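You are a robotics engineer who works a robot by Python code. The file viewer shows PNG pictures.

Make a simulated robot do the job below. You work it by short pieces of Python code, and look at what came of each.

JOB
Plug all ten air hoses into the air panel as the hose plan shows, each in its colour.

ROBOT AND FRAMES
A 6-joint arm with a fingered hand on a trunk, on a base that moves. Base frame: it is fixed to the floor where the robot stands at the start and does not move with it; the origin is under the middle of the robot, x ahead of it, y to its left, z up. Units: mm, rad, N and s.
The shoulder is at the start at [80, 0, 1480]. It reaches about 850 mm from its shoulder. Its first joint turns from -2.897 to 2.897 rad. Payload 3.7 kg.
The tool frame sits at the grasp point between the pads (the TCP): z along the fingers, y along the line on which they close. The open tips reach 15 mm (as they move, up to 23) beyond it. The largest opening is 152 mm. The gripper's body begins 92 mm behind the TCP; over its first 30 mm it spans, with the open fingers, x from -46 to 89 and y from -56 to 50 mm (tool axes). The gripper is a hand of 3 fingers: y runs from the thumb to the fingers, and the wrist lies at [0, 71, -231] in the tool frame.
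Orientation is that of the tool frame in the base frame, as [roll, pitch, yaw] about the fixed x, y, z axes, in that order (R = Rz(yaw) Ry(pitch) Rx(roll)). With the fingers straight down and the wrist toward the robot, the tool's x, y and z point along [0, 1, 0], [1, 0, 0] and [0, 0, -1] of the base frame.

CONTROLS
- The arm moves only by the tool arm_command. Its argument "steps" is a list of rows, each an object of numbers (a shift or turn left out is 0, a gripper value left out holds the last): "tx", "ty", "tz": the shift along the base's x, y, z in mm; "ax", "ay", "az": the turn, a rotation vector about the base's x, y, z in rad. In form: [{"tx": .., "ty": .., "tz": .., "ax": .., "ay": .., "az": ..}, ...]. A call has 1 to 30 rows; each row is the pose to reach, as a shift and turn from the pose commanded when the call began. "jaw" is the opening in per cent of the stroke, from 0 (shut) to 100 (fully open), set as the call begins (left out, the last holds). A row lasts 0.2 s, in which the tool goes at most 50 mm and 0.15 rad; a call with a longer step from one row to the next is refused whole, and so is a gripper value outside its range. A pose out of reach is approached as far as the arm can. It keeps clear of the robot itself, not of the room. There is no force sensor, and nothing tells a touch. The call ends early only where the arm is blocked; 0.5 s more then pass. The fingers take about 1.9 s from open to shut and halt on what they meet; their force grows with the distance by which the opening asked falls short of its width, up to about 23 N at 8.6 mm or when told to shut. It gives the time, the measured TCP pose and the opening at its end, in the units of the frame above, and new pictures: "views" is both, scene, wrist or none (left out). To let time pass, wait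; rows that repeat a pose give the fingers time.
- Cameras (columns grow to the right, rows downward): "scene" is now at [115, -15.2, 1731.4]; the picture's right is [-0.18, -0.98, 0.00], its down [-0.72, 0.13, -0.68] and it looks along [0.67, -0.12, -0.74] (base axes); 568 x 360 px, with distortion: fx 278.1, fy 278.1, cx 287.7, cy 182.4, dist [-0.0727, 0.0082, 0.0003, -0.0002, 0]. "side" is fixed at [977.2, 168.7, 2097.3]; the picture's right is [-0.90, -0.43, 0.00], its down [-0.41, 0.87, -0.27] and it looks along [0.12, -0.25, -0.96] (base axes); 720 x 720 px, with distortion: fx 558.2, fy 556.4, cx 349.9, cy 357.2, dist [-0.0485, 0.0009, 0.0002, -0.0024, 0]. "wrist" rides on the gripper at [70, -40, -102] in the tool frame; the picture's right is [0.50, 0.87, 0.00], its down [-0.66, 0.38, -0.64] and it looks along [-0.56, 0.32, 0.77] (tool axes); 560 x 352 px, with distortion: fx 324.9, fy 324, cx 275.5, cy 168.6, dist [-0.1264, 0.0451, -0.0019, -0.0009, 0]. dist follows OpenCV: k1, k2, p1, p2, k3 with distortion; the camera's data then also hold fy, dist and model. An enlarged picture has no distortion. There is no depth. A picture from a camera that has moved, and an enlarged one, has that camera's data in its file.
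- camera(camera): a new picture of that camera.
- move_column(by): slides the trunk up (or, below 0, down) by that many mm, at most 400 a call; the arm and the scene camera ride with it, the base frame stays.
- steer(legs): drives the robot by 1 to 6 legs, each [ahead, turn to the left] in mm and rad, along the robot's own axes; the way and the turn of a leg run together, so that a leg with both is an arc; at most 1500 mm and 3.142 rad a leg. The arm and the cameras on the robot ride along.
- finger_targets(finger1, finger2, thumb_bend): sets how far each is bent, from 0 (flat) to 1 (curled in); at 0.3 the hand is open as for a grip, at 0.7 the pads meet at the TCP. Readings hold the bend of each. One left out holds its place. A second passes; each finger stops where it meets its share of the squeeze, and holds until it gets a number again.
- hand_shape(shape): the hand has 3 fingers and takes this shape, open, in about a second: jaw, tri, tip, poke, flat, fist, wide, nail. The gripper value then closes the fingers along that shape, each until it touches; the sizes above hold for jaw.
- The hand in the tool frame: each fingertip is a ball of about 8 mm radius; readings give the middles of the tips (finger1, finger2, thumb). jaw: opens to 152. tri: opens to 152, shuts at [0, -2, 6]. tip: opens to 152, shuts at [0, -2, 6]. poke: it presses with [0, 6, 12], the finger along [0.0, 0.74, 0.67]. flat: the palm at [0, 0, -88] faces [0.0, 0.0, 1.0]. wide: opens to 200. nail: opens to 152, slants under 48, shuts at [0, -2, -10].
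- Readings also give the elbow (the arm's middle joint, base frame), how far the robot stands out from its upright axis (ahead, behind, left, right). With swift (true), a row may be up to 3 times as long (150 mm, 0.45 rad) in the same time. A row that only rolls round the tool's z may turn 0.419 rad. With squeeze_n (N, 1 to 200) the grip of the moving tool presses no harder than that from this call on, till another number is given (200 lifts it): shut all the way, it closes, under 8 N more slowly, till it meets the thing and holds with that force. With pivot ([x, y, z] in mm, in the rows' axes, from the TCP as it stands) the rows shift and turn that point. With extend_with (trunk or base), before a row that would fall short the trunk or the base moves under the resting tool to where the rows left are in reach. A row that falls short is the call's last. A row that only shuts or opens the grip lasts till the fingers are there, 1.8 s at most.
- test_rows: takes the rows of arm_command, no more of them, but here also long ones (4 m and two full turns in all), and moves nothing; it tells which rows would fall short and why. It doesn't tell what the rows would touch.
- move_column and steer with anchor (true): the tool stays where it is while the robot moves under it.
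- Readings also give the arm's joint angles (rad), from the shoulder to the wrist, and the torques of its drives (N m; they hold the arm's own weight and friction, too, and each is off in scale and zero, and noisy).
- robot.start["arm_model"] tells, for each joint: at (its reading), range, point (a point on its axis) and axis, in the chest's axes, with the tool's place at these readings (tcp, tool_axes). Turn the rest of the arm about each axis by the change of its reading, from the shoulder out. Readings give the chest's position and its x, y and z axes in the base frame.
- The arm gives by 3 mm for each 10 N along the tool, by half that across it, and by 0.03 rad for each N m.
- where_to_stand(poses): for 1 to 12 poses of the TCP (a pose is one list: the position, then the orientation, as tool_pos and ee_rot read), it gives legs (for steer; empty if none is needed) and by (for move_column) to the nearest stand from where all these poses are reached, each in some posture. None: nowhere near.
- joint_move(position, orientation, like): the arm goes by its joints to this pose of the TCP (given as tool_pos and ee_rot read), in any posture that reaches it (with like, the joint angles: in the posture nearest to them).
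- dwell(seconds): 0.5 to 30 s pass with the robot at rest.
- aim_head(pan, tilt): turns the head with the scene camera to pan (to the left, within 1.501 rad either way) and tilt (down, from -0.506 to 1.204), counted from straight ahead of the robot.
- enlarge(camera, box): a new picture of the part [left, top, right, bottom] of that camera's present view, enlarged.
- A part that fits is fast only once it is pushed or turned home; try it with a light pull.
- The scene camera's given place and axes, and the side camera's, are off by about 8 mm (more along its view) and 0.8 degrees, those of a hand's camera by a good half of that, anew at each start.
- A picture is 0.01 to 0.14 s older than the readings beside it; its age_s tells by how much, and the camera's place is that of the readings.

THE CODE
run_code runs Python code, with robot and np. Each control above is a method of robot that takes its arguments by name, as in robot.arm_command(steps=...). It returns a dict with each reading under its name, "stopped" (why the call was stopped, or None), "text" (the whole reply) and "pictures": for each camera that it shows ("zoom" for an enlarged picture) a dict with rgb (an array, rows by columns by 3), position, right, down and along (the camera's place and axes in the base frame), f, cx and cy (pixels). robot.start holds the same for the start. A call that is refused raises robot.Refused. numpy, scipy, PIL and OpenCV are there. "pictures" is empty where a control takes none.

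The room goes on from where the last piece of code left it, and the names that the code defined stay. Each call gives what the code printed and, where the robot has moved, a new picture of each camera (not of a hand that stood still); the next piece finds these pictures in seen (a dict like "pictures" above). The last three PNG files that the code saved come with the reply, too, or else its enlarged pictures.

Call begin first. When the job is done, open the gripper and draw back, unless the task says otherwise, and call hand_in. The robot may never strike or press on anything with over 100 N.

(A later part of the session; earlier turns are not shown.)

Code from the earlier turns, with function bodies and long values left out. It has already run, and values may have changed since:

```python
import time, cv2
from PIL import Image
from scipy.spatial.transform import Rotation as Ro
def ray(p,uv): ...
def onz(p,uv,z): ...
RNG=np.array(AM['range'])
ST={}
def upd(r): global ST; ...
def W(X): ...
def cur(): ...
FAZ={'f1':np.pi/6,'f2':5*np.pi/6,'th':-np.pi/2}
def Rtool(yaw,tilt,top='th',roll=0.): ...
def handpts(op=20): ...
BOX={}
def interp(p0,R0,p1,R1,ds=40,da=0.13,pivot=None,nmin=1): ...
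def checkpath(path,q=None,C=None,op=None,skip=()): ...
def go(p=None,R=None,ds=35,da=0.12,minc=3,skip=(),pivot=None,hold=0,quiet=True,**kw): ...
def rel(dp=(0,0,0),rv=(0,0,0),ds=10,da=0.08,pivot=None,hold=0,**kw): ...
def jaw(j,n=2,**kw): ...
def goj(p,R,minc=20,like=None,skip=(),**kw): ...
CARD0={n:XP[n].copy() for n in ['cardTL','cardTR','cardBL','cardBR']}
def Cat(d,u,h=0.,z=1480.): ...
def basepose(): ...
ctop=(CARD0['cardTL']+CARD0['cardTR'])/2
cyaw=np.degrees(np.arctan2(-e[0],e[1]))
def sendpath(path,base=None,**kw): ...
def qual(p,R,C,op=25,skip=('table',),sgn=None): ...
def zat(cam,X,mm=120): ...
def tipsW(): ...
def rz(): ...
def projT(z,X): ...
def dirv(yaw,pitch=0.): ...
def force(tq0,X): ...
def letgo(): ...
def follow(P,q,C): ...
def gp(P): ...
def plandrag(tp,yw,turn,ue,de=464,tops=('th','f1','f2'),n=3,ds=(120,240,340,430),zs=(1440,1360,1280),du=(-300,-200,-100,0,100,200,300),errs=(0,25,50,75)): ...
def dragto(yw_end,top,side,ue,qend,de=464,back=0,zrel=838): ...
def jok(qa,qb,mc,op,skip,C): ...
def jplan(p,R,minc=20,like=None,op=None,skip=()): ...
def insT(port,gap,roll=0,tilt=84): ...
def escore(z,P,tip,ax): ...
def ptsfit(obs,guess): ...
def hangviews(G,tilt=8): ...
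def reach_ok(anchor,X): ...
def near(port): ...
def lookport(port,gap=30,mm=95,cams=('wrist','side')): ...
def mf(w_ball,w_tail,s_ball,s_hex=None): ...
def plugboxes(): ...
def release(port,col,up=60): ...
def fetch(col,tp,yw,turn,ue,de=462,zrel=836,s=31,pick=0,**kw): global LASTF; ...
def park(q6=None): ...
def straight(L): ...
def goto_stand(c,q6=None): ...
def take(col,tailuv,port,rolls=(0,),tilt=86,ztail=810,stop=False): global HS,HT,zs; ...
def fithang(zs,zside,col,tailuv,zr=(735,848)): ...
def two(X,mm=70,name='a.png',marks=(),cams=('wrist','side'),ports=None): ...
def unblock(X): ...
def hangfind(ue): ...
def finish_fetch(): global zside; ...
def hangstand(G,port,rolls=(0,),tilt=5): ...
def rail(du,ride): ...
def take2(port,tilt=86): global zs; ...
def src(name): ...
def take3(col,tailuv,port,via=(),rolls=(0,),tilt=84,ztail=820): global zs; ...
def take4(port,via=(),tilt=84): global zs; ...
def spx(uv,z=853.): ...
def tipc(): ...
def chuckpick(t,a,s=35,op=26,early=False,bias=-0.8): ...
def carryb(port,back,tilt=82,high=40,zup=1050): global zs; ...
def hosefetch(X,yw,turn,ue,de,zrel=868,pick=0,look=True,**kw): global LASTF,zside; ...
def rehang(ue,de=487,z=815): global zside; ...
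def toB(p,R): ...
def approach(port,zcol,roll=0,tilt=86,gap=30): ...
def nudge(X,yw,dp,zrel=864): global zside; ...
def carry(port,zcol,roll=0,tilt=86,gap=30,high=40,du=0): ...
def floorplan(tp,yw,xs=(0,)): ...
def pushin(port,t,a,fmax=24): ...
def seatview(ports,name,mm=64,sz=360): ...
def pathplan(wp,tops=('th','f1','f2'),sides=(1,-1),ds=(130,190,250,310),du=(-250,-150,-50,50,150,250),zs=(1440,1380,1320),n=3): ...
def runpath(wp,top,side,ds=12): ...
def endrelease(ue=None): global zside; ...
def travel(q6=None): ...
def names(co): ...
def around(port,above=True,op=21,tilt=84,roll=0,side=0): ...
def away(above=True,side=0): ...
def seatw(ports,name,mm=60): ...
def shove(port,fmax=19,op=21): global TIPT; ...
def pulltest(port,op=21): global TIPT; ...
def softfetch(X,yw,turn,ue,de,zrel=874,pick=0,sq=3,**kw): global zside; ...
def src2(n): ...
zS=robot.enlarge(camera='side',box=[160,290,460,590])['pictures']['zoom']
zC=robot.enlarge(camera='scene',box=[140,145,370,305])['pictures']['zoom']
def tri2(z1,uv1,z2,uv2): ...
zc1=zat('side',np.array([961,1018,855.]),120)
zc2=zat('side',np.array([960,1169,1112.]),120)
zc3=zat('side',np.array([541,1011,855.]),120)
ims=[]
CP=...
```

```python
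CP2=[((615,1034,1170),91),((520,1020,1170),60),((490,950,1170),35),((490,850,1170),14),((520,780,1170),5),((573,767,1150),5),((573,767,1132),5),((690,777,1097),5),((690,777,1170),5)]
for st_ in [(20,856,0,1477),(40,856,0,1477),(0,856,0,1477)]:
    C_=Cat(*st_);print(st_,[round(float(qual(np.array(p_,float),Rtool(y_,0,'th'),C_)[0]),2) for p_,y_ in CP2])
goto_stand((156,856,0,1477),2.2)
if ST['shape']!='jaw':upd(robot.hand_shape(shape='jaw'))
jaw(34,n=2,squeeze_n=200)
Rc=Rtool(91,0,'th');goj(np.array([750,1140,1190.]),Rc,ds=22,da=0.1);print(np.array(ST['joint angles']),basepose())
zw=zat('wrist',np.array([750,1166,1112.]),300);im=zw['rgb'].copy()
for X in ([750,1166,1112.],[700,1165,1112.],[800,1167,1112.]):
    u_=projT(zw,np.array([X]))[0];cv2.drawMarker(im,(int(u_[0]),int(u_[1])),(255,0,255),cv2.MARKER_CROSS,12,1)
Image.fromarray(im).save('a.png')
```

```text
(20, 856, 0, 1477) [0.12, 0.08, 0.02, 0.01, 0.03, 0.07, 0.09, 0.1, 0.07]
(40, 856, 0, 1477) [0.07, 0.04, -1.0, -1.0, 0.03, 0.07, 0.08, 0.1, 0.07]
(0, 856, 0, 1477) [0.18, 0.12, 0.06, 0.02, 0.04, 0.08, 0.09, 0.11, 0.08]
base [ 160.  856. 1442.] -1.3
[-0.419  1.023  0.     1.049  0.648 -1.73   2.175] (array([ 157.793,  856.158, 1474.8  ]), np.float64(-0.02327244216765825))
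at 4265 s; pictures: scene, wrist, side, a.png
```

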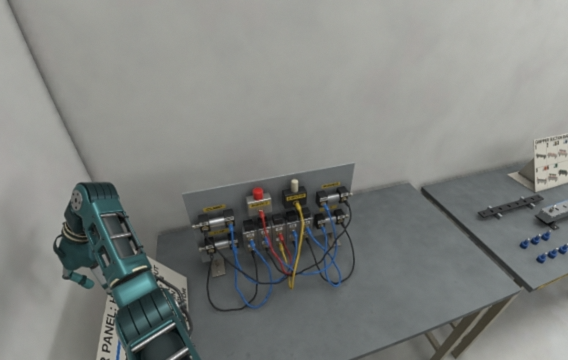

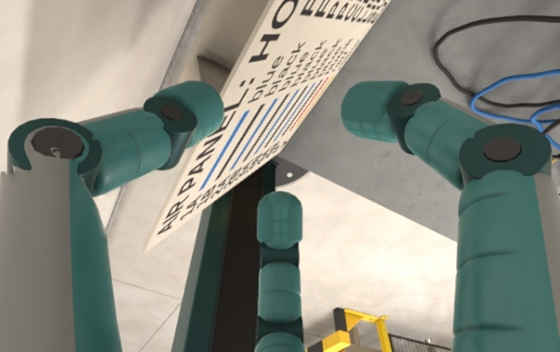

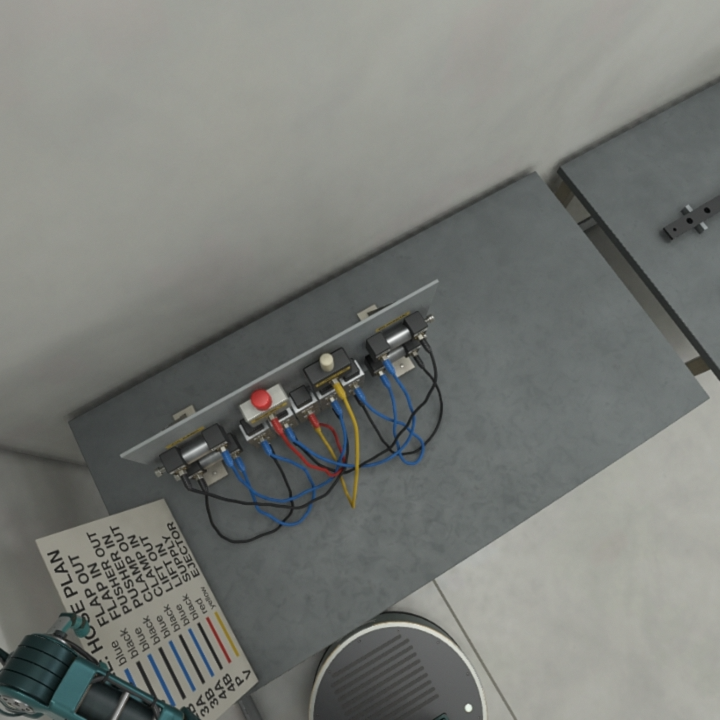

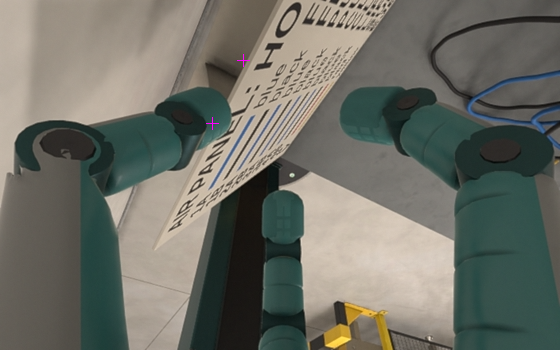

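```python
CP2=[((605,1034,1155),91,0),((520,1020,1155),62,4),((495,950,1155),40,8),((495,860,1155),22,10),((520,785,1155),8,10),((573,767,1150),5,8),((573,767,1132),5,6),((690,777,1097),5,0),((690,777,1170),5,0)]
for st_ in [(10,859,-1.3,1475),(-10,859,-1.3,1475)]:
    C_=Cat(*st_);print(st_,[round(float(qual(np.array(p_,float),Rtool(y_,t_,'th'),C_)[0]),2) for p_,y_,t_ in CP2])
for p_,y_,t_ in CP2:print(np.round(qual(np.array(p_,float),Rtool(y_,t_,'th'),Cat(10,859,-1.3,1475))[1],2))
sk=('card','cardfoot')
go([750,1152,1140],Rc,ds=12,skip=sk);go([750,1152,1096],Rc,ds=7,skip=sk,hold=1)
print(np.round(tipsW(),1))
zw=zat('wrist',np.array([750,1155,1095.]),160);Image.fromarray(zw['rgb']).save('a.png')
```

```text
(10, 859, -1.3, 1475) [0.14, 0.16, 0.18, 0.12, 0.08, 0.08, 0.09, 0.11, 0.08]
(-10, 859, -1.3, 1475) [0.2, 0.2, 0.2, 0.13, 0.09, 0.08, 0.09, 0.12, 0.09]
[-0.23  0.87  0.    1.23  0.72 -1.86  2.06]
[-0.24  0.54  0.    1.91  0.58 -1.84  2.62]
[-0.11  0.38  0.    2.2   0.46 -1.82  2.82]
[ 0.1   0.32  0.    2.28  0.39 -1.78  2.88]
[ 0.24  0.38  0.    2.18  0.31 -1.72  2.92]
[ 0.23  0.51  0.    1.92  0.25 -1.62  2.92]
[ 0.23  0.5   0.    1.87  0.24 -1.59  2.91]
[ 0.14  0.84  0.    1.07  0.17 -1.23  2.89]
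[ 0.14  0.92  0.    1.18  0.16 -1.42  2.93]
[[ 780.3 1138.7 1091.4]
 [ 720.8 1136.8 1091.5]
 [ 749.  1188.3 1090.9]]
at 4268 s; pictures: scene, wrist, side, a.png
```

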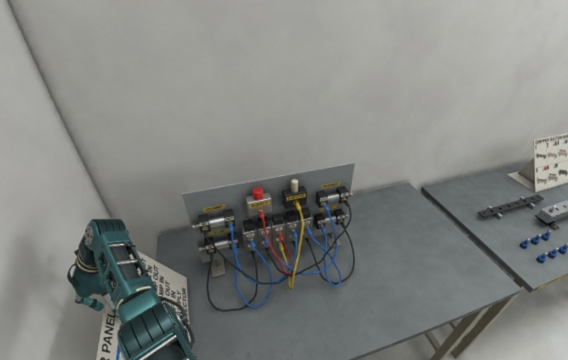

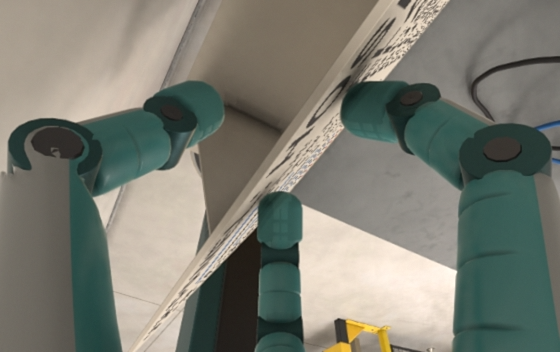

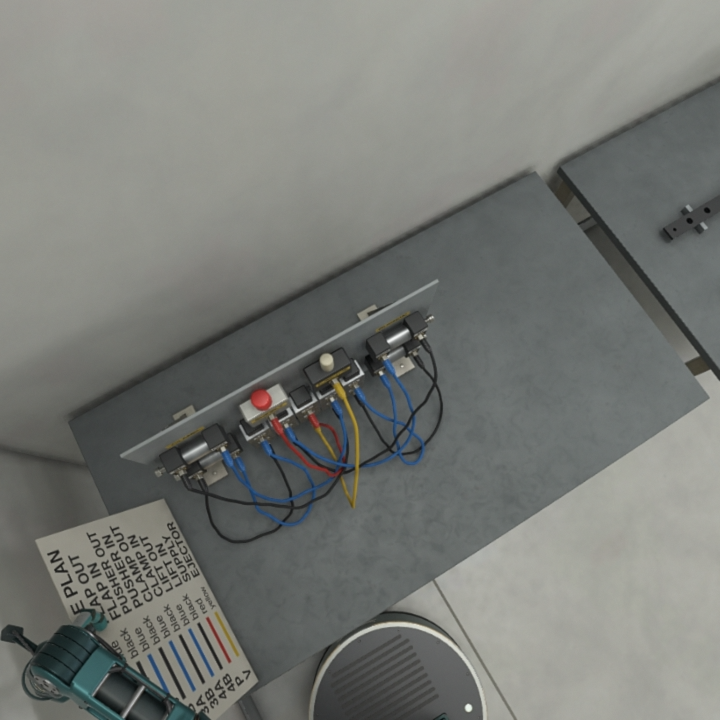

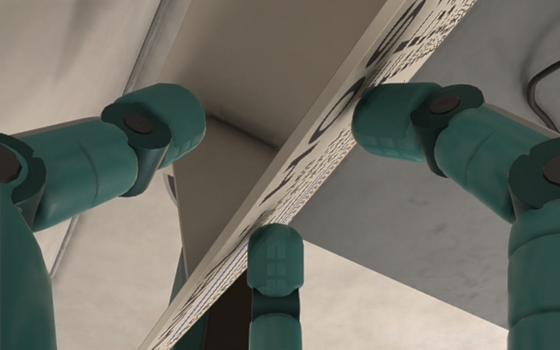

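```python
jaw(0,n=6,squeeze_n=15);print(rz(),np.round(tipsW(),1));jaw(0,n=2,squeeze_n=25)
T_=tipsW();gp_=(T_[:2].mean(0)+T_[2])/2;print('grip point',gp_,cur()[0])
zc1=zat('side',np.array([961,1018,855.]),120);u_=projT(zc1,np.array([[961,1018,855.]]))[0]
im=zc1['rgb'].copy();cv2.drawMarker(im,(int(u_[0]),int(u_[1])),(255,0,255),cv2.MARKER_CROSS,20,2);Image.fromarray(cv2.resize(im,(360,360))).save('a.png')
```

```text
[[7.6, 5.2], [6.5, 6.4], [17.3, 5.3]] [[ 756.  1149.3 1091.9]
 [ 743.5 1149.7 1090.7]
 [ 748.5 1170.  1091.7]]
grip point [ 748.919 1159.584 1091.665] [ 749.199 1152.734 1097.   ]
at 4272 s; pictures: scene, wrist, side, a.png
```

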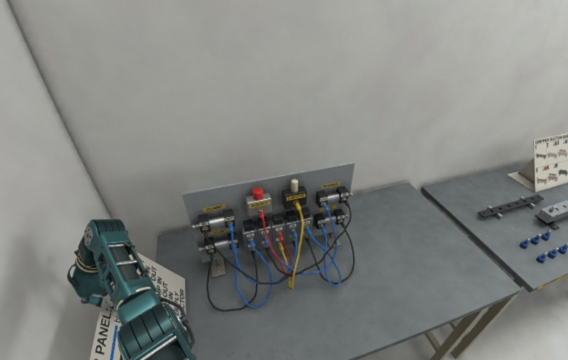

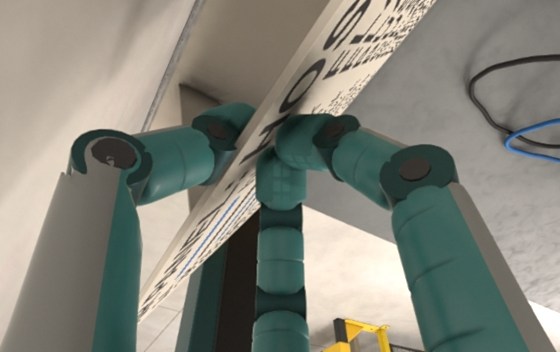

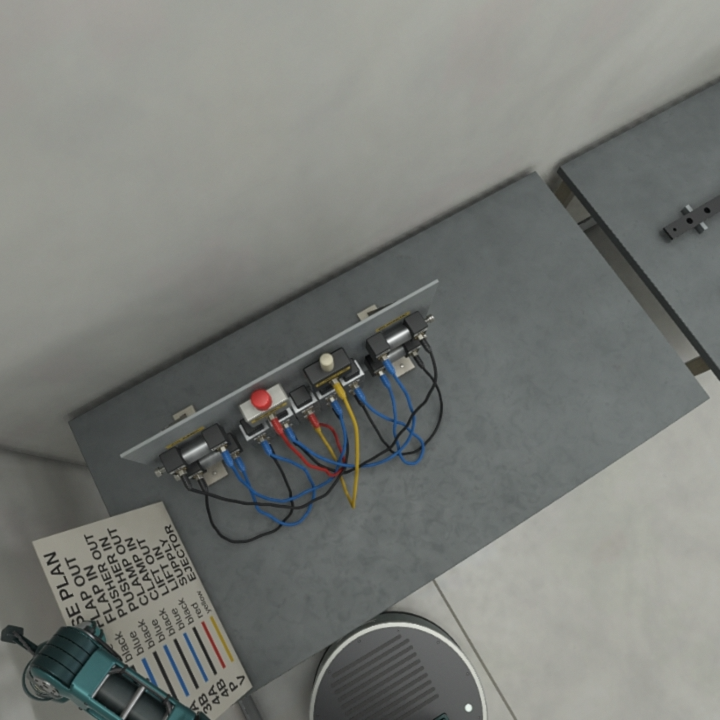

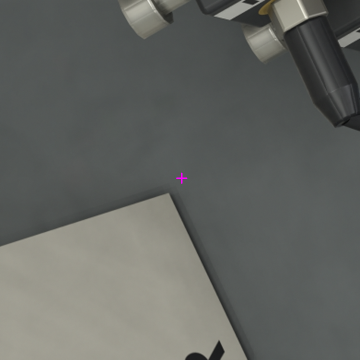

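```python
p0_,R0_=cur();off_=p0_-gp_;e_=dirv(91);piv=gp_-e_*140;piv[2]=851;Rr=np.hypot(140,gp_[2]-851);a0_=np.arctan2(140,gp_[2]-851)
tq0_=np.array(ST['joint torques'])
def arcp(an):return piv+e_*Rr*np.sin(an)+[0,0,Rr*np.cos(an)]+off_
path=[(arcp(an),R0_) for an in np.linspace(a0_,np.radians(17),9)[1:]]
sendpath(path+[path[-1]]);print(np.round(force(tq0_,cur()[0]),1),rz())
path=[(arcp(an),R0_) for an in np.linspace(np.radians(17),np.radians(5),8)[1:]]
sendpath(path+[path[-1]]);print(np.round(force(tq0_,cur()[0]),1),rz(),cur()[0])
rel([0,0,24],ds=5,hold=2);print(np.round(force(tq0_,cur()[0]),1),rz(),cur()[0])
```

```text
[ 0.1 -2.2  3.4] [[6.3, 5.2], [6.3, 5.3], [12.3, 3.7]]
[ 0.8 -3.5  6.1] [[6.0, 4.4], [6.3, 5.3], [11.0, 2.1]] [ 749.691 1036.692 1134.   ]
[ 1.1 -2.8  5.6] [[6.0, 4.4], [6.3, 5.3], [11.0, 2.1]] [ 750.743 1037.278 1157.9  ]
at 4278 s; pictures: scene, wrist, side
```

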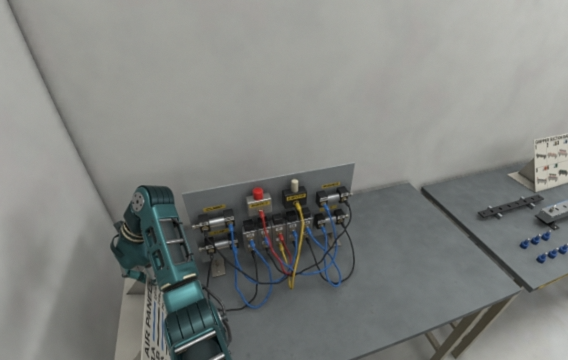

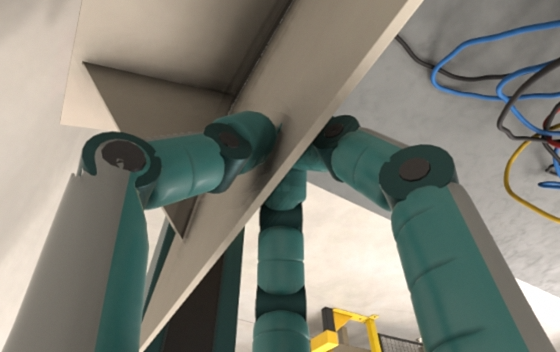

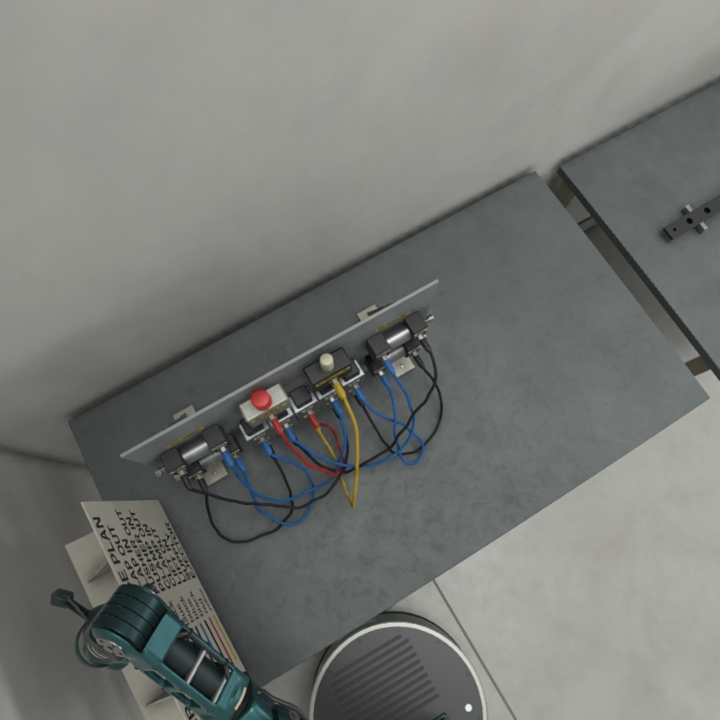

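```python
BOX.pop('card',None);BOX.pop('cardfoot',None)
straight(-160);print(basepose(),cur()[0],rz())
last=cur();path=[]
for p_,y_,t_ in [((520,1020,1160),66,3),((490,960,1160),42,7)]:
    nx=(np.array(p_,float),Rtool(y_,t_,'th'));path+=interp(*last,*nx,8,0.035);last=nx
c=checkpath(path);print(c)
if c['ok'] and c['margin']>0.03:sendpath(path+[path[-1]]*2)
print(rz())
```

```text
(array([   3.659,  858.75 , 1474.2  ]), np.float64(-0.021691713529840746)) [ 594.271 1042.274 1156.9  ] [[6.0, 4.4], [6.3, 5.3], [11.0, 2.1]]
{'ok': True, 'clear': (157.7, 'wallL', 31, 0), 'margin': 0.13, 'jump': np.float64(0.06), 'q': array([-0.133,  0.416,  0.   ,  2.18 ,  0.459, -1.846,  2.82 ])}
[[6.0, 4.4], [6.3, 5.3], [11.0, 2.1]]
at 4285 s; pictures: scene, wrist, side
```

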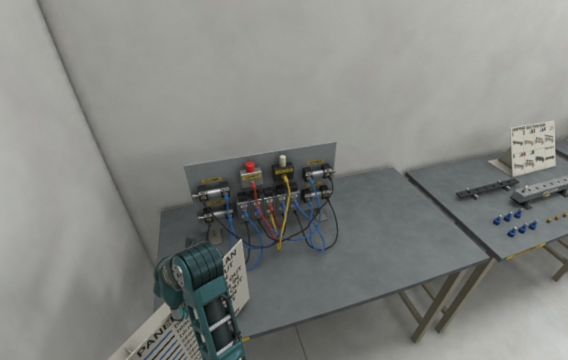

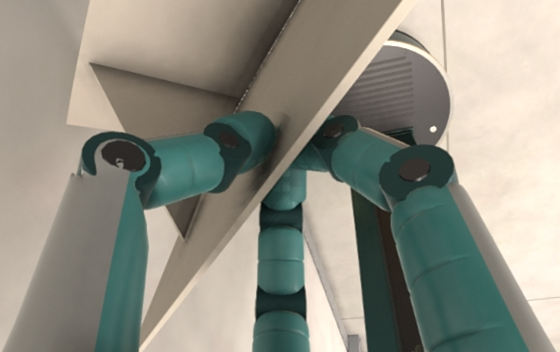

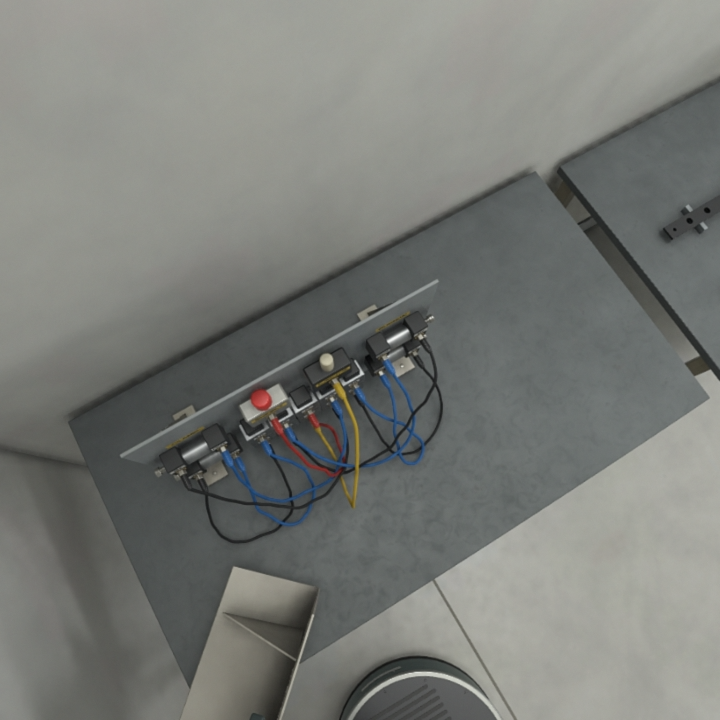

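```python
last=cur();path=[]
for p_,y_,t_ in [((485,860,1160),22,9),((505,785,1160),8,9),((555,767,1155),5,7)]:
    nx=(np.array(p_,float),Rtool(y_,t_,'th'));path+=interp(*last,*nx,8,0.035);last=nx
c=checkpath(path);print(c)
if c['ok'] and c['margin']>0.03:sendpath(path+[path[-1]]*3)
print(rz())
zS=robot.enlarge(camera='side',box=[180,440,480,720])['pictures']['zoom'];Image.fromarray(zS['rgb']).save('a.png')
zC=robot.enlarge(camera='scene',box=[170,190,380,360])['pictures']['zoom'];Image.fromarray(zC['rgb']).save('b.png')
```

```text
{'ok': True, 'clear': (270.7, 'wallL', 27, 0), 'margin': 0.08, 'jump': np.float64(0.04), 'q': array([ 0.237,  0.518,  0.   ,  1.941,  0.252, -1.666,  2.925])}
[[6.0, 4.4], [6.3, 5.3], [11.9, 2.6]]
at 4293 s; pictures: scene, wrist, side, a.png, b.png
```

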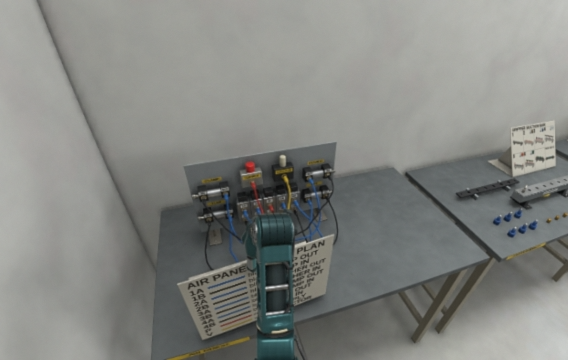

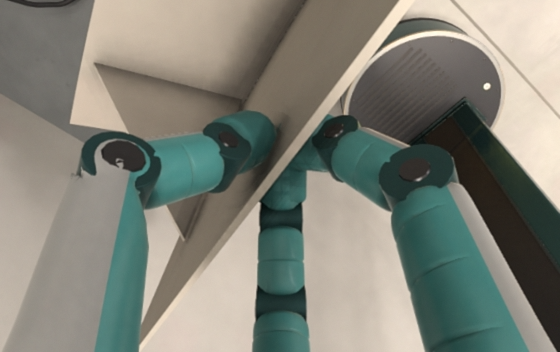

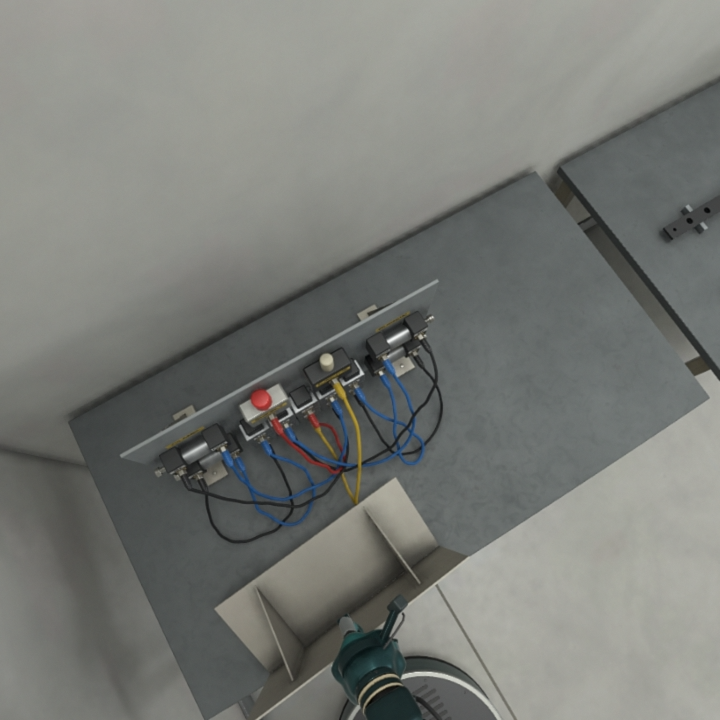

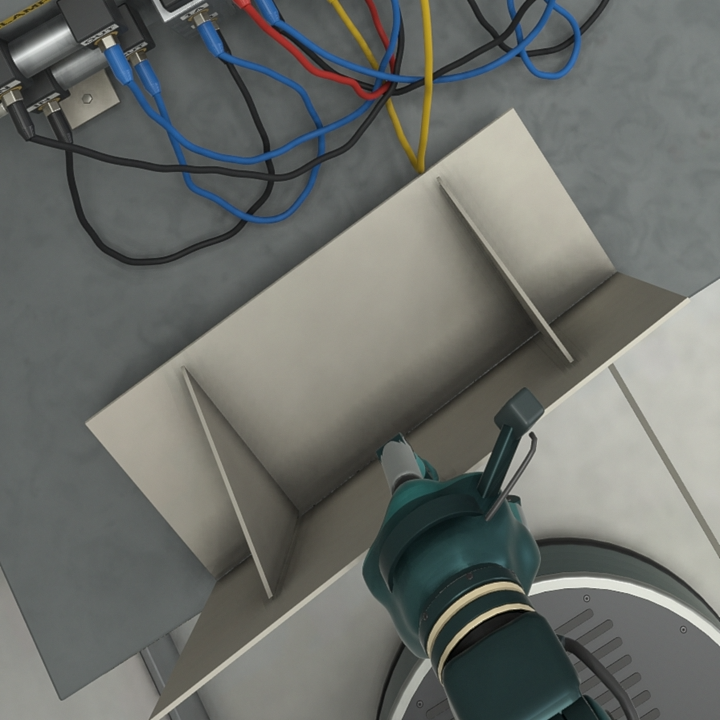

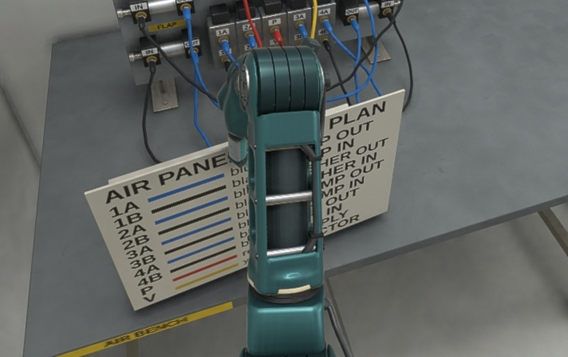

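```python
K={}
for nm,a_,b_ in [('BL',(216,579),(135,309)),('BR',(616,272),(388,211)),('TL',(150,718),(85,192)),('TR',(689,297),(404,90))]:
    K[nm]=tri2(zS,a_,zC,b_);print(nm,K[nm])
T_=tipsW();gp_=(T_[:2].mean(0)+T_[2])/2;print(gp_,cur()[0])
for nm,uv in [('BL',(216,579)),('BR',(616,272))]:print(nm,[np.round(W(onz(zS,uv,z_))) for z_ in (870,880)])
for nm,uv in [('RL',(86,424)),('RR',(514,108))]:print(nm,[np.round(W(onz(zS,uv,z_))) for z_ in (960,980)])
```

```text
BL (array([536., 969., 905.]), 4.3)
BR (array([571., 564., 908.]), 5.9)
TL (array([ 534.,  970., 1193.]), 3.9)
TR (array([ 570.,  564., 1194.]), 11.7)
[ 558.655  765.702 1151.637] [ 553.782  765.583 1154.8  ]
BL [array([531., 980., 870.]), array([533., 978., 880.])]
BR [array([565., 558., 870.]), array([566., 559., 880.])]
RL [array([695., 995., 960.]), array([696., 990., 980.])]
RR [array([731., 569., 960.]), array([731., 571., 980.])]
at 4293 s; pictures: none, as the robot has not moved
```

```python
rel([3,0,-12],ds=4,hold=1);tq0_=np.array(ST['joint torques'])
for i in range(7):
    rel([0,0,-2.5],hold=1);F_=force(tq0_,cur()[0]);T_=tipsW();gp_=(T_[:2].mean(0)+T_[2])/2;print(np.round(gp_,1),np.round(F_,1))
    if F_[2]<-5.5:break
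zS=robot.enlarge(camera='side',box=[180,440,480,720])['pictures']['zoom'];Image.fromarray(zS['rgb']).save('a.png')
```

```text
[ 562.3  766.4 1135.6] [ 1.3 -0.3 -2.5]
[ 562.1  767.3 1134.5] [ 1.5 -0.1 -2.7]
[ 563.2  764.5 1131.9] [ 0.3  0.  -0.4]
[ 562.5  766.8 1128.8] [ 1.  -0.1 -1.7]
[ 561.9  766.3 1128.6] [ 0.   0.3 -3.5]
[ 561.5  766.2 1128.4] [ 0.7  0.2 -8.5]
at 4298 s; pictures: scene, wrist, side, a.png
```

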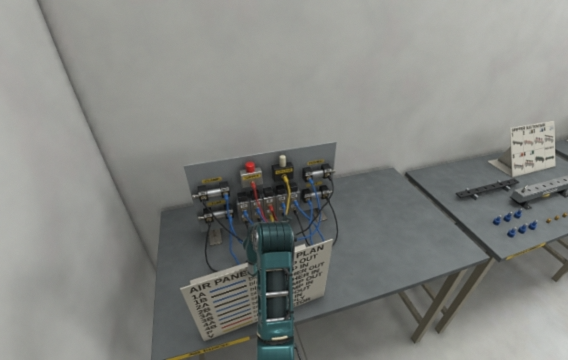

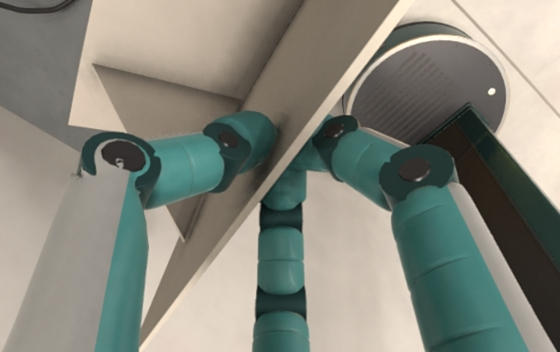

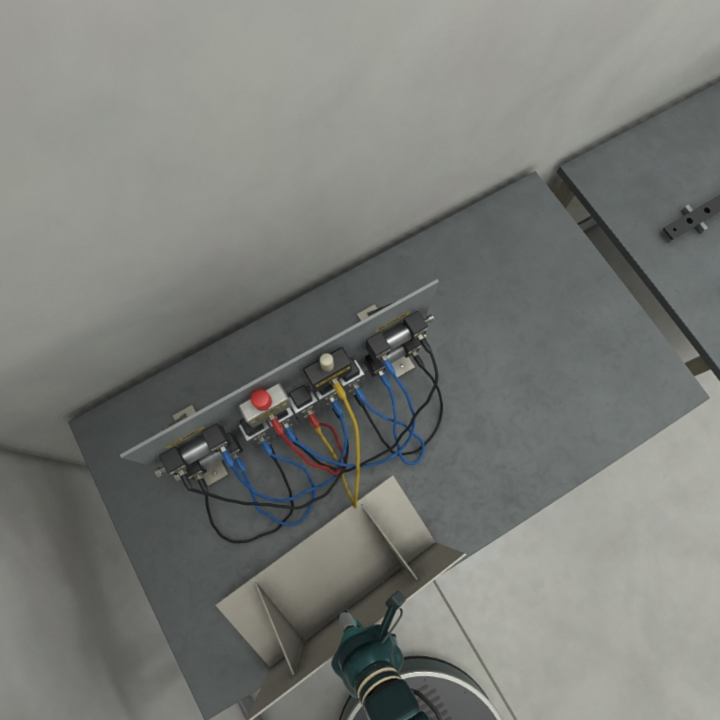

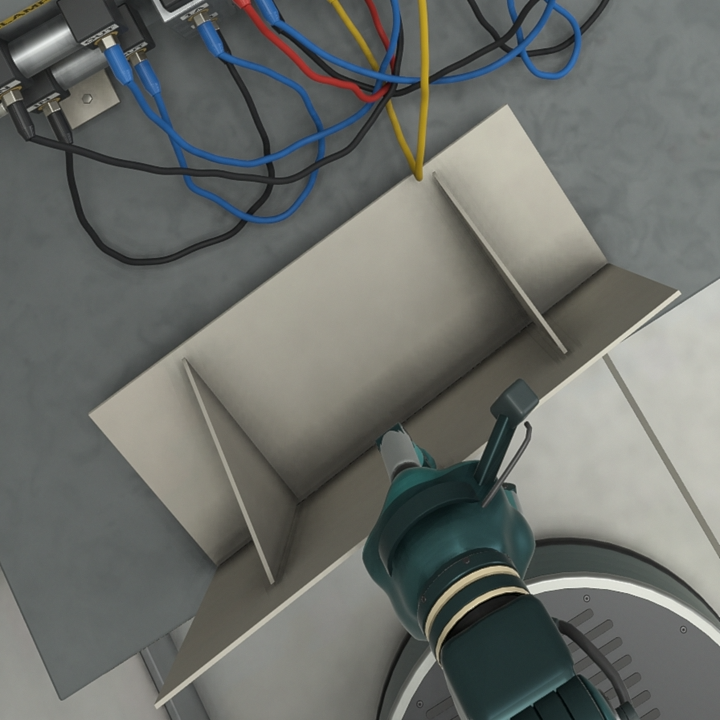

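```python
BLc=W(onz(zS,(217,565),856));BRc=W(onz(zS,(608,263),856));cyw=np.degrees(np.arctan2(*(BLc-BRc)[[1,0]]))-90;print(np.round(BLc),np.round(BRc),cyw)
rel([0,0,3.5],hold=2);print(np.round(force(tq0_,cur()[0]),1))
T_=tipsW();gp_=(T_[:2].mean(0)+T_[2])/2;p0_,R0_=cur();gT=R0_.T@(gp_-p0_);e_=dirv(5.0)
piv=(BLc+BRc)/2;L_=(gp_-piv)@e_+2;piv=gp_-e_*L_;piv[2]=851;Rr=np.hypot(L_,gp_[2]-851);a0_=np.arctan2(L_,gp_[2]-851);print(piv,Rr,np.degrees(a0_))
Rend=Rtool(5,-4,'th');rv_=Ro.from_matrix(Rend@R0_.T).as_rotvec()
def arcT(an):
    k=(an-a0_)/(np.radians(30)-a0_);R=Ro.from_rotvec(rv_*k).as_matrix()@R0_
    return piv+e_*Rr*np.sin(an)+[0,0,Rr*np.cos(an)]-R@gT,R
full=[arcT(an) for an in np.linspace(a0_,np.radians(29),19)[1:]];c=checkpath(full);print(c)
if c['ok'] and c['margin']>0.03:
    for k in (0,6,12):
        sendpath(full[k:k+6]+[full[k+5]]);T_=tipsW();print(np.round((T_[:2].mean(0)+T_[2])/2,1),np.round(force(tq0_,cur()[0]),1),rz())
```

```text
[538. 978. 856.] [573. 558. 856.] 4.830800221450701
[ 1.8  0.  -4.3]
[553.8   765.446 851.   ] 276.96032107330154 1.744652368428688
{'ok': True, 'clear': (154.3, 'pl_SUP', 31, 17), 'margin': 0.09, 'jump': np.float64(0.08), 'q': array([ 0.134,  0.919,  0.   ,  0.926,  0.152, -1.227,  2.893])}
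[ 606.3  770.9 1125.8] [-0.6 -0.9 -6.1] [[6.0, 4.4], [6.3, 5.3], [11.8, 3.5]]
[ 649.7  774.5 1115.5] [-5.1 -1.7 -9.5] [[6.0, 4.4], [6.3, 5.3], [13.3, 4.2]]
[ 685.2  776.  1090.1] [-0.7 -1.3 -4.2] [[6.0, 4.4], [6.3, 5.3], [14.9, 4.5]]
at 4303 s; pictures: scene, wrist, side
```

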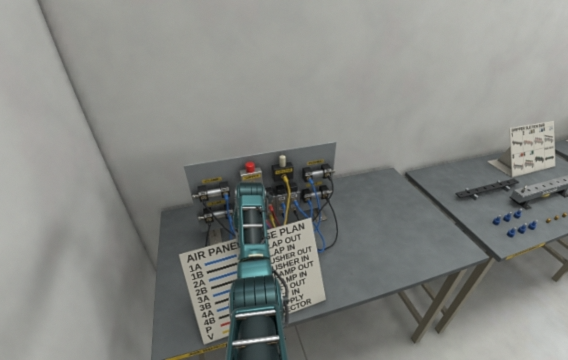

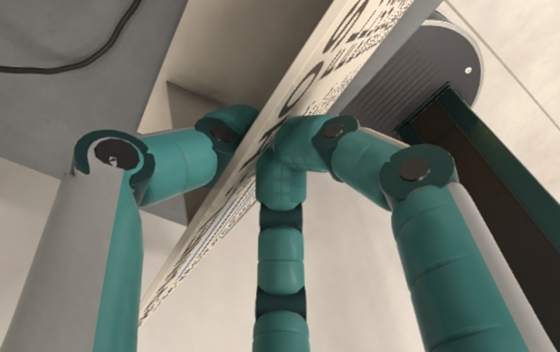

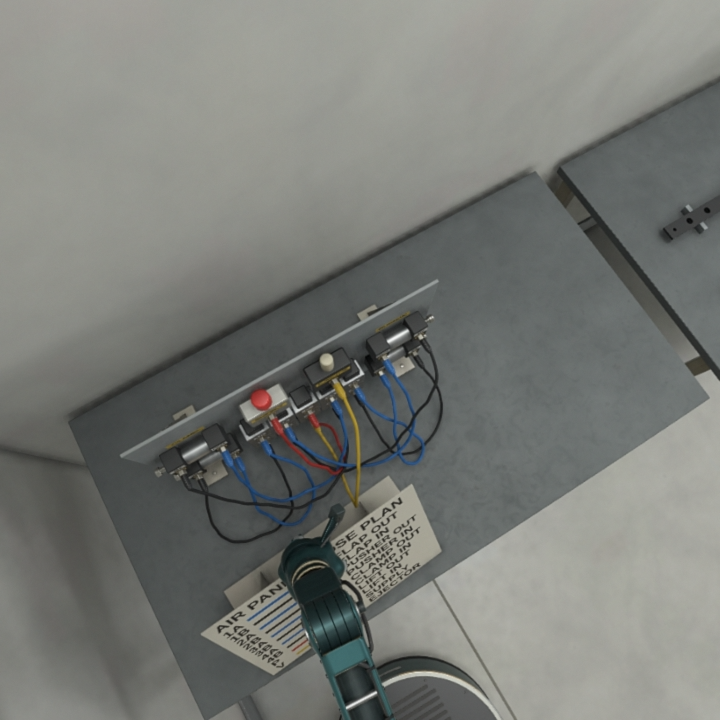

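```python
zS=robot.enlarge(camera='side',box=[180,440,480,720])['pictures']['zoom'];Image.fromarray(zS['rgb']).save('a.png')
sp=seen['side']
for nm,uv,z_ in [('BL',(276,674),853),('BR',(442,551),853),('RR',(390,476),854),('RL',(224,591),854),('TL',(202,633),1112),('TR',(412,484),1112)]:
    uvz=((uv[0]-180)*2.4,(uv[1]-440)*2.4)
    print(nm,np.round(W(onz(sp,uv,z_))))
```

```text
BL [520. 974. 853.]
BR [550. 556. 853.]
RR [741. 569. 854.]
RL [715. 991. 854.]
TL [ 676.  989. 1112.]
TR [ 705.  567. 1112.]
at 4303 s; pictures: a.png
```

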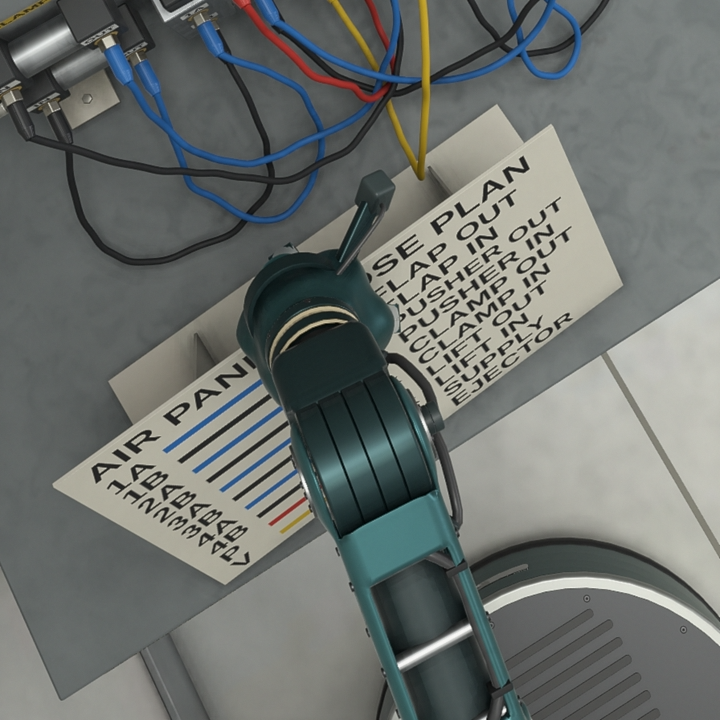

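```python
jaw(16,n=3,squeeze_n=8);jaw(24,n=2);jaw(34,n=2);rel([4,0,20],ds=7);rel([0,0,60],ds=12);jaw(34,n=1,squeeze_n=200)
def cardbox(Bc,yaw):
    e=dirv(yaw);w=dirv(yaw+90);s=e*0.5+np.array([0,0,0.866]);n=np.cross(w,s)
    BOX['card']=(np.array([Bc[0],Bc[1],853.])+s*150,np.array([213.,152,3]),np.c_[w,s,n])
    BOX['cardfoot']=(np.array([Bc[0],Bc[1],860.])+e*105,np.array([213.,90,10]),np.c_[w,-e,[0,0,1.]])
sp=robot.camera(camera='side')['pictures']['side']
zS=robot.enlarge(camera='side',box=[180,440,480,720])['pictures']['zoom'];Image.fromarray(zS['rgb']).save('a.png')
cardbox((535,765),4)
for st_ in [(130,856,0,1440),(130,856,0,1400),(160,856,0,1440),(160,856,0,1400),(190,856,0,1400)]:
    print(st_,[round(float(qual(np.array(p_,float),Rtool(y_+180,0,'th'),Cat(*st_))[0]),2) for p_,y_ in [((490,762,1000),4),((500,762,896),4),((635,760,896),9),((590,760,1000),9)]])
```

```text
(130, 856, 0, 1440) [-1.0, -1.0, -1.0, -1.0]
(130, 856, 0, 1400) [-1.0, -1.0, -1.0, -1.0]
(160, 856, 0, 1440) [-1.0, -1.0, -1.0, -1.0]
(160, 856, 0, 1400) [-1.0, -1.0, -1.0, -1.0]
(190, 856, 0, 1400) [-1.0, -1.0, -1.0, -1.0]
at 4310 s; pictures: scene, wrist, side, a.png
```

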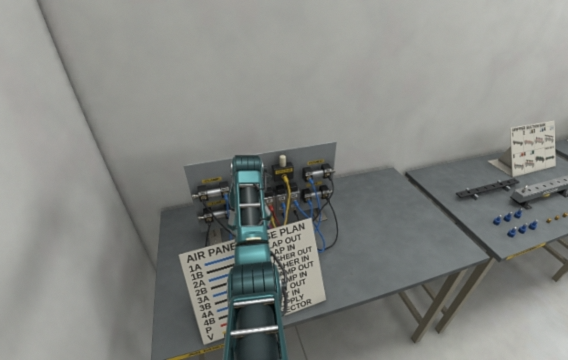

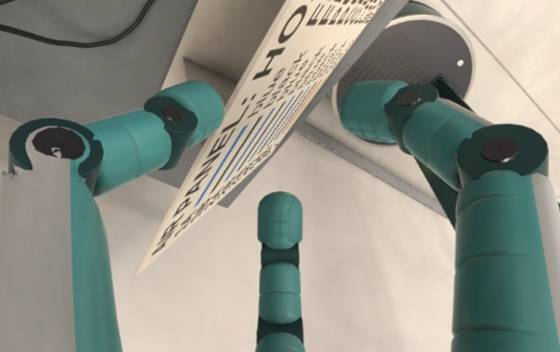

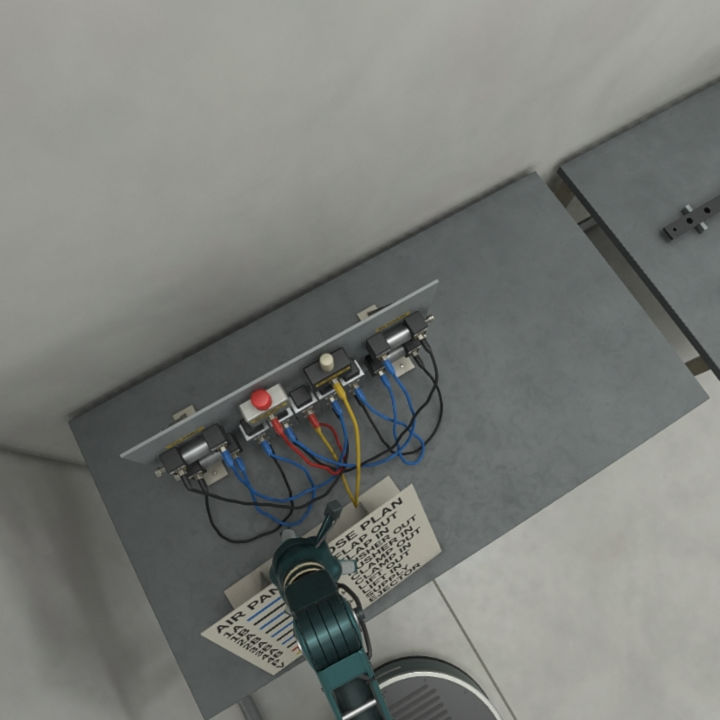

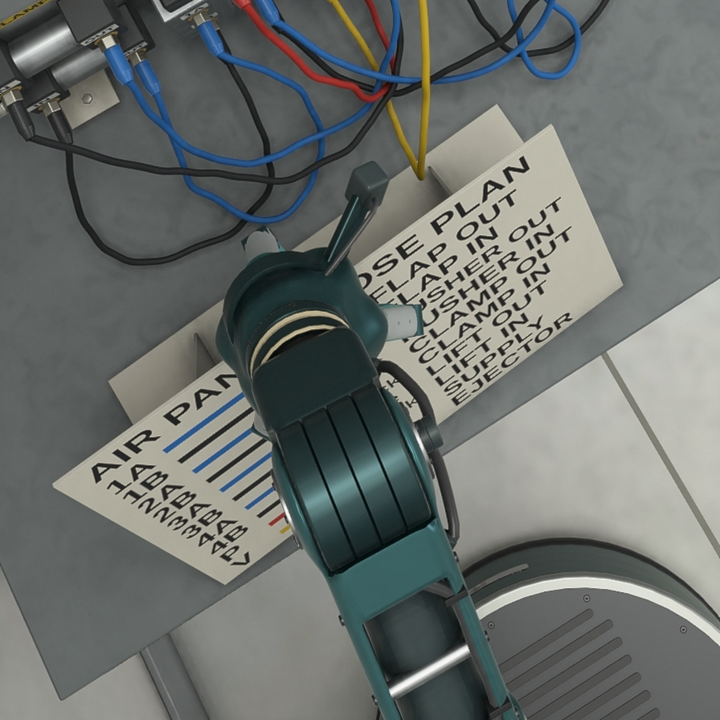

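```python
def pushT(Bc,yaw,tilt=-8,op=115,zt=895,gap=0):
    R=Rtool(180+yaw,tilt,'f1');r=op/2+8
    tips=np.array([[r*np.cos(az),r*np.sin(az),6] for az in FAZ.values()])@R.T
    e=dirv(yaw);i=np.argsort(tips@e)[-2:];m=tips[i].mean(0)
    X=np.array([Bc[0],Bc[1],zt],float)+e*((zt-853)*np.tan(np.pi/6)-8/np.cos(np.pi/6)-gap)
    return X-m,R
print(FAZ)
for st_ in [(100,856,0,1440),(130,856,0,1440),(130,856,0,1400),(160,856,0,1440),(160,856,0,1400)]:
  for tl in (0,-8):
    print(st_,tl,[round(float(qual(p_+[0,0,dz],R_,Cat(*st_))[0]),2) for (p_,R_),dz in [(pushT((535,765),4,tl,gap=30),80),(pushT((535,765),4,tl,gap=15),0),(pushT((650,762),9,tl),0),(pushT((650,762),9,tl,gap=50),60)]])
p_,R_=pushT((535,765),4,-8,gap=0);H=handpts(115);X=H[:,:3]@R_.T+p_
n_=np.array([-0.866*np.cos(0.07),-0.866*np.sin(0.07),0.5]);print(np.round((X-[535,765,853])@n_-H[:,3]));print(np.round(X[:,2]-H[:,3]-850))
```

```text
{'f1': 0.5235987755982988, 'f2': 2.6179938779914944, 'th': -1.5707963267948966}
(100, 856, 0, 1440) 0 [0.38, 0.45, 0.45, 0.45]
(100, 856, 0, 1440) -8 [0.35, 0.45, 0.45, 0.45]
(130, 856, 0, 1440) 0 [0.32, 0.45, 0.45, 0.45]
(130, 856, 0, 1440) -8 [0.26, 0.45, 0.45, 0.45]
(130, 856, 0, 1400) 0 [0.21, 0.45, 0.45, 0.39]
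(130, 856, 0, 1400) -8 [0.15, 0.43, 0.45, 0.45]
(160, 856, 0, 1440) 0 [0.23, 0.45, 0.45, 0.45]
(160, 856, 0, 1440) -8 [0.19, 0.25, 0.45, 0.45]
(160, 856, 0, 1400) 0 [0.12, 0.4, 0.45, 0.37]
(160, 856, 0, 1400) -8 [0.07, 0.31, 0.45, 0.39]
[ 77.  81.  85.  90.  94.  97. 101. 105. 109.  -0.   2.   5.   8.  14.  21.  27.  40.  53.   0.   2.   5.   8.  14.  21.  27.  40.  53.  58.  98. 135. 163.
 117. 117.]
[ 23.  28.  33.  39.  48.  57.  67.  84. 101.  37.  41.  47.  54.  62.  71.  80.  95. 111.  37.  41.  47.  54.  62.  71.  80.  95. 111. 109. 156. 196. 225.
 125. 141.]
at 4310 s; pictures: none, as the robot has not moved
```

```python
go([640,777,1215],Rtool(5,8,'th'),ds=12)
goto_stand((100,856,0,1440),0.0)
jaw(76,n=4,squeeze_n=200)
p_,R_=pushT((535,765),4,-6,gap=35);goj(p_+[0,0,70],R_,ds=22,da=0.1)
p_,R_=pushT((535,765),4,-6,gap=14);go(p_,R_,ds=10,minc=3,hold=1);print(np.round(tipsW(),1),basepose())
```

```text
[[438.8 758.8 885.9]
 [532.  822.1 896.4]
 [539.7 708.1 895.2]] (array([ 105.2  ,  858.053, 1441.5  ]), np.float64(-0.022051810418733605))
at 4333 s; pictures: scene, wrist, side
```

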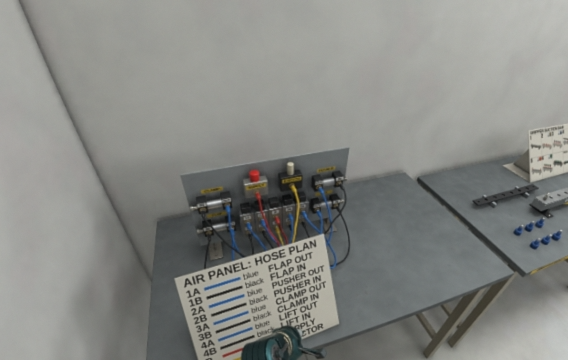

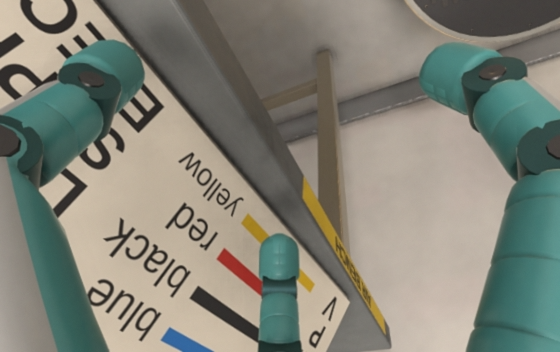

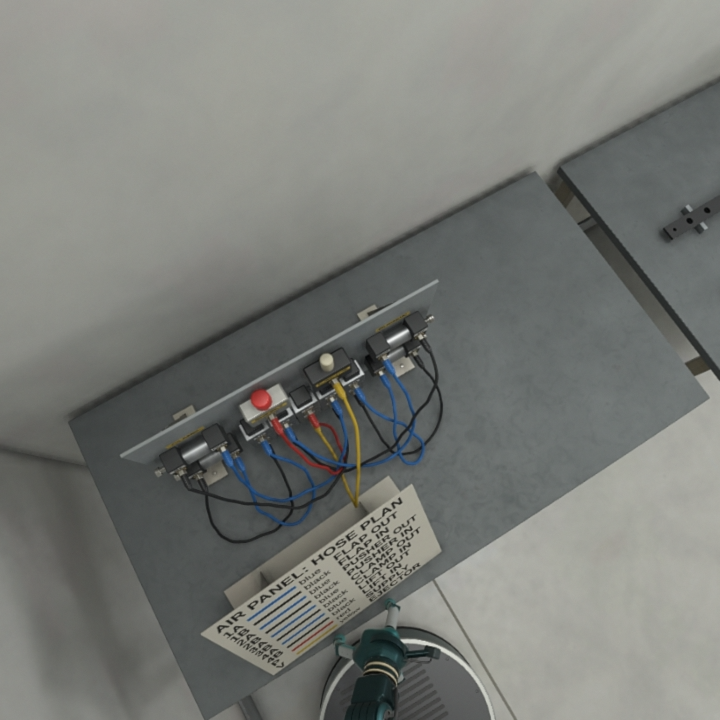

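```python
tq0_=np.array(ST['joint torques']);sk=('card','cardfoot')
for Bc_,y_ in [((537,765),4),((562,763),5),((590,761),6.5)]:
    p_,R_=pushT(Bc_,y_,-6);go(p_,R_,ds=4,da=0.01,skip=sk,hold=1);print(Bc_,np.round(force(tq0_,cur()[0]),1))
zS=robot.enlarge(camera='side',box=[170,400,470,700])['pictures']['zoom'];Image.fromarray(zS['rgb']).save('a.png')
```

```text
(537, 765) [-0.4  0.9  1.3]
(562, 763) [-0.1  0.8  1.8]
(590, 761) [0.3 1.6 1.8]
at 4339 s; pictures: scene, wrist, side, a.png
```

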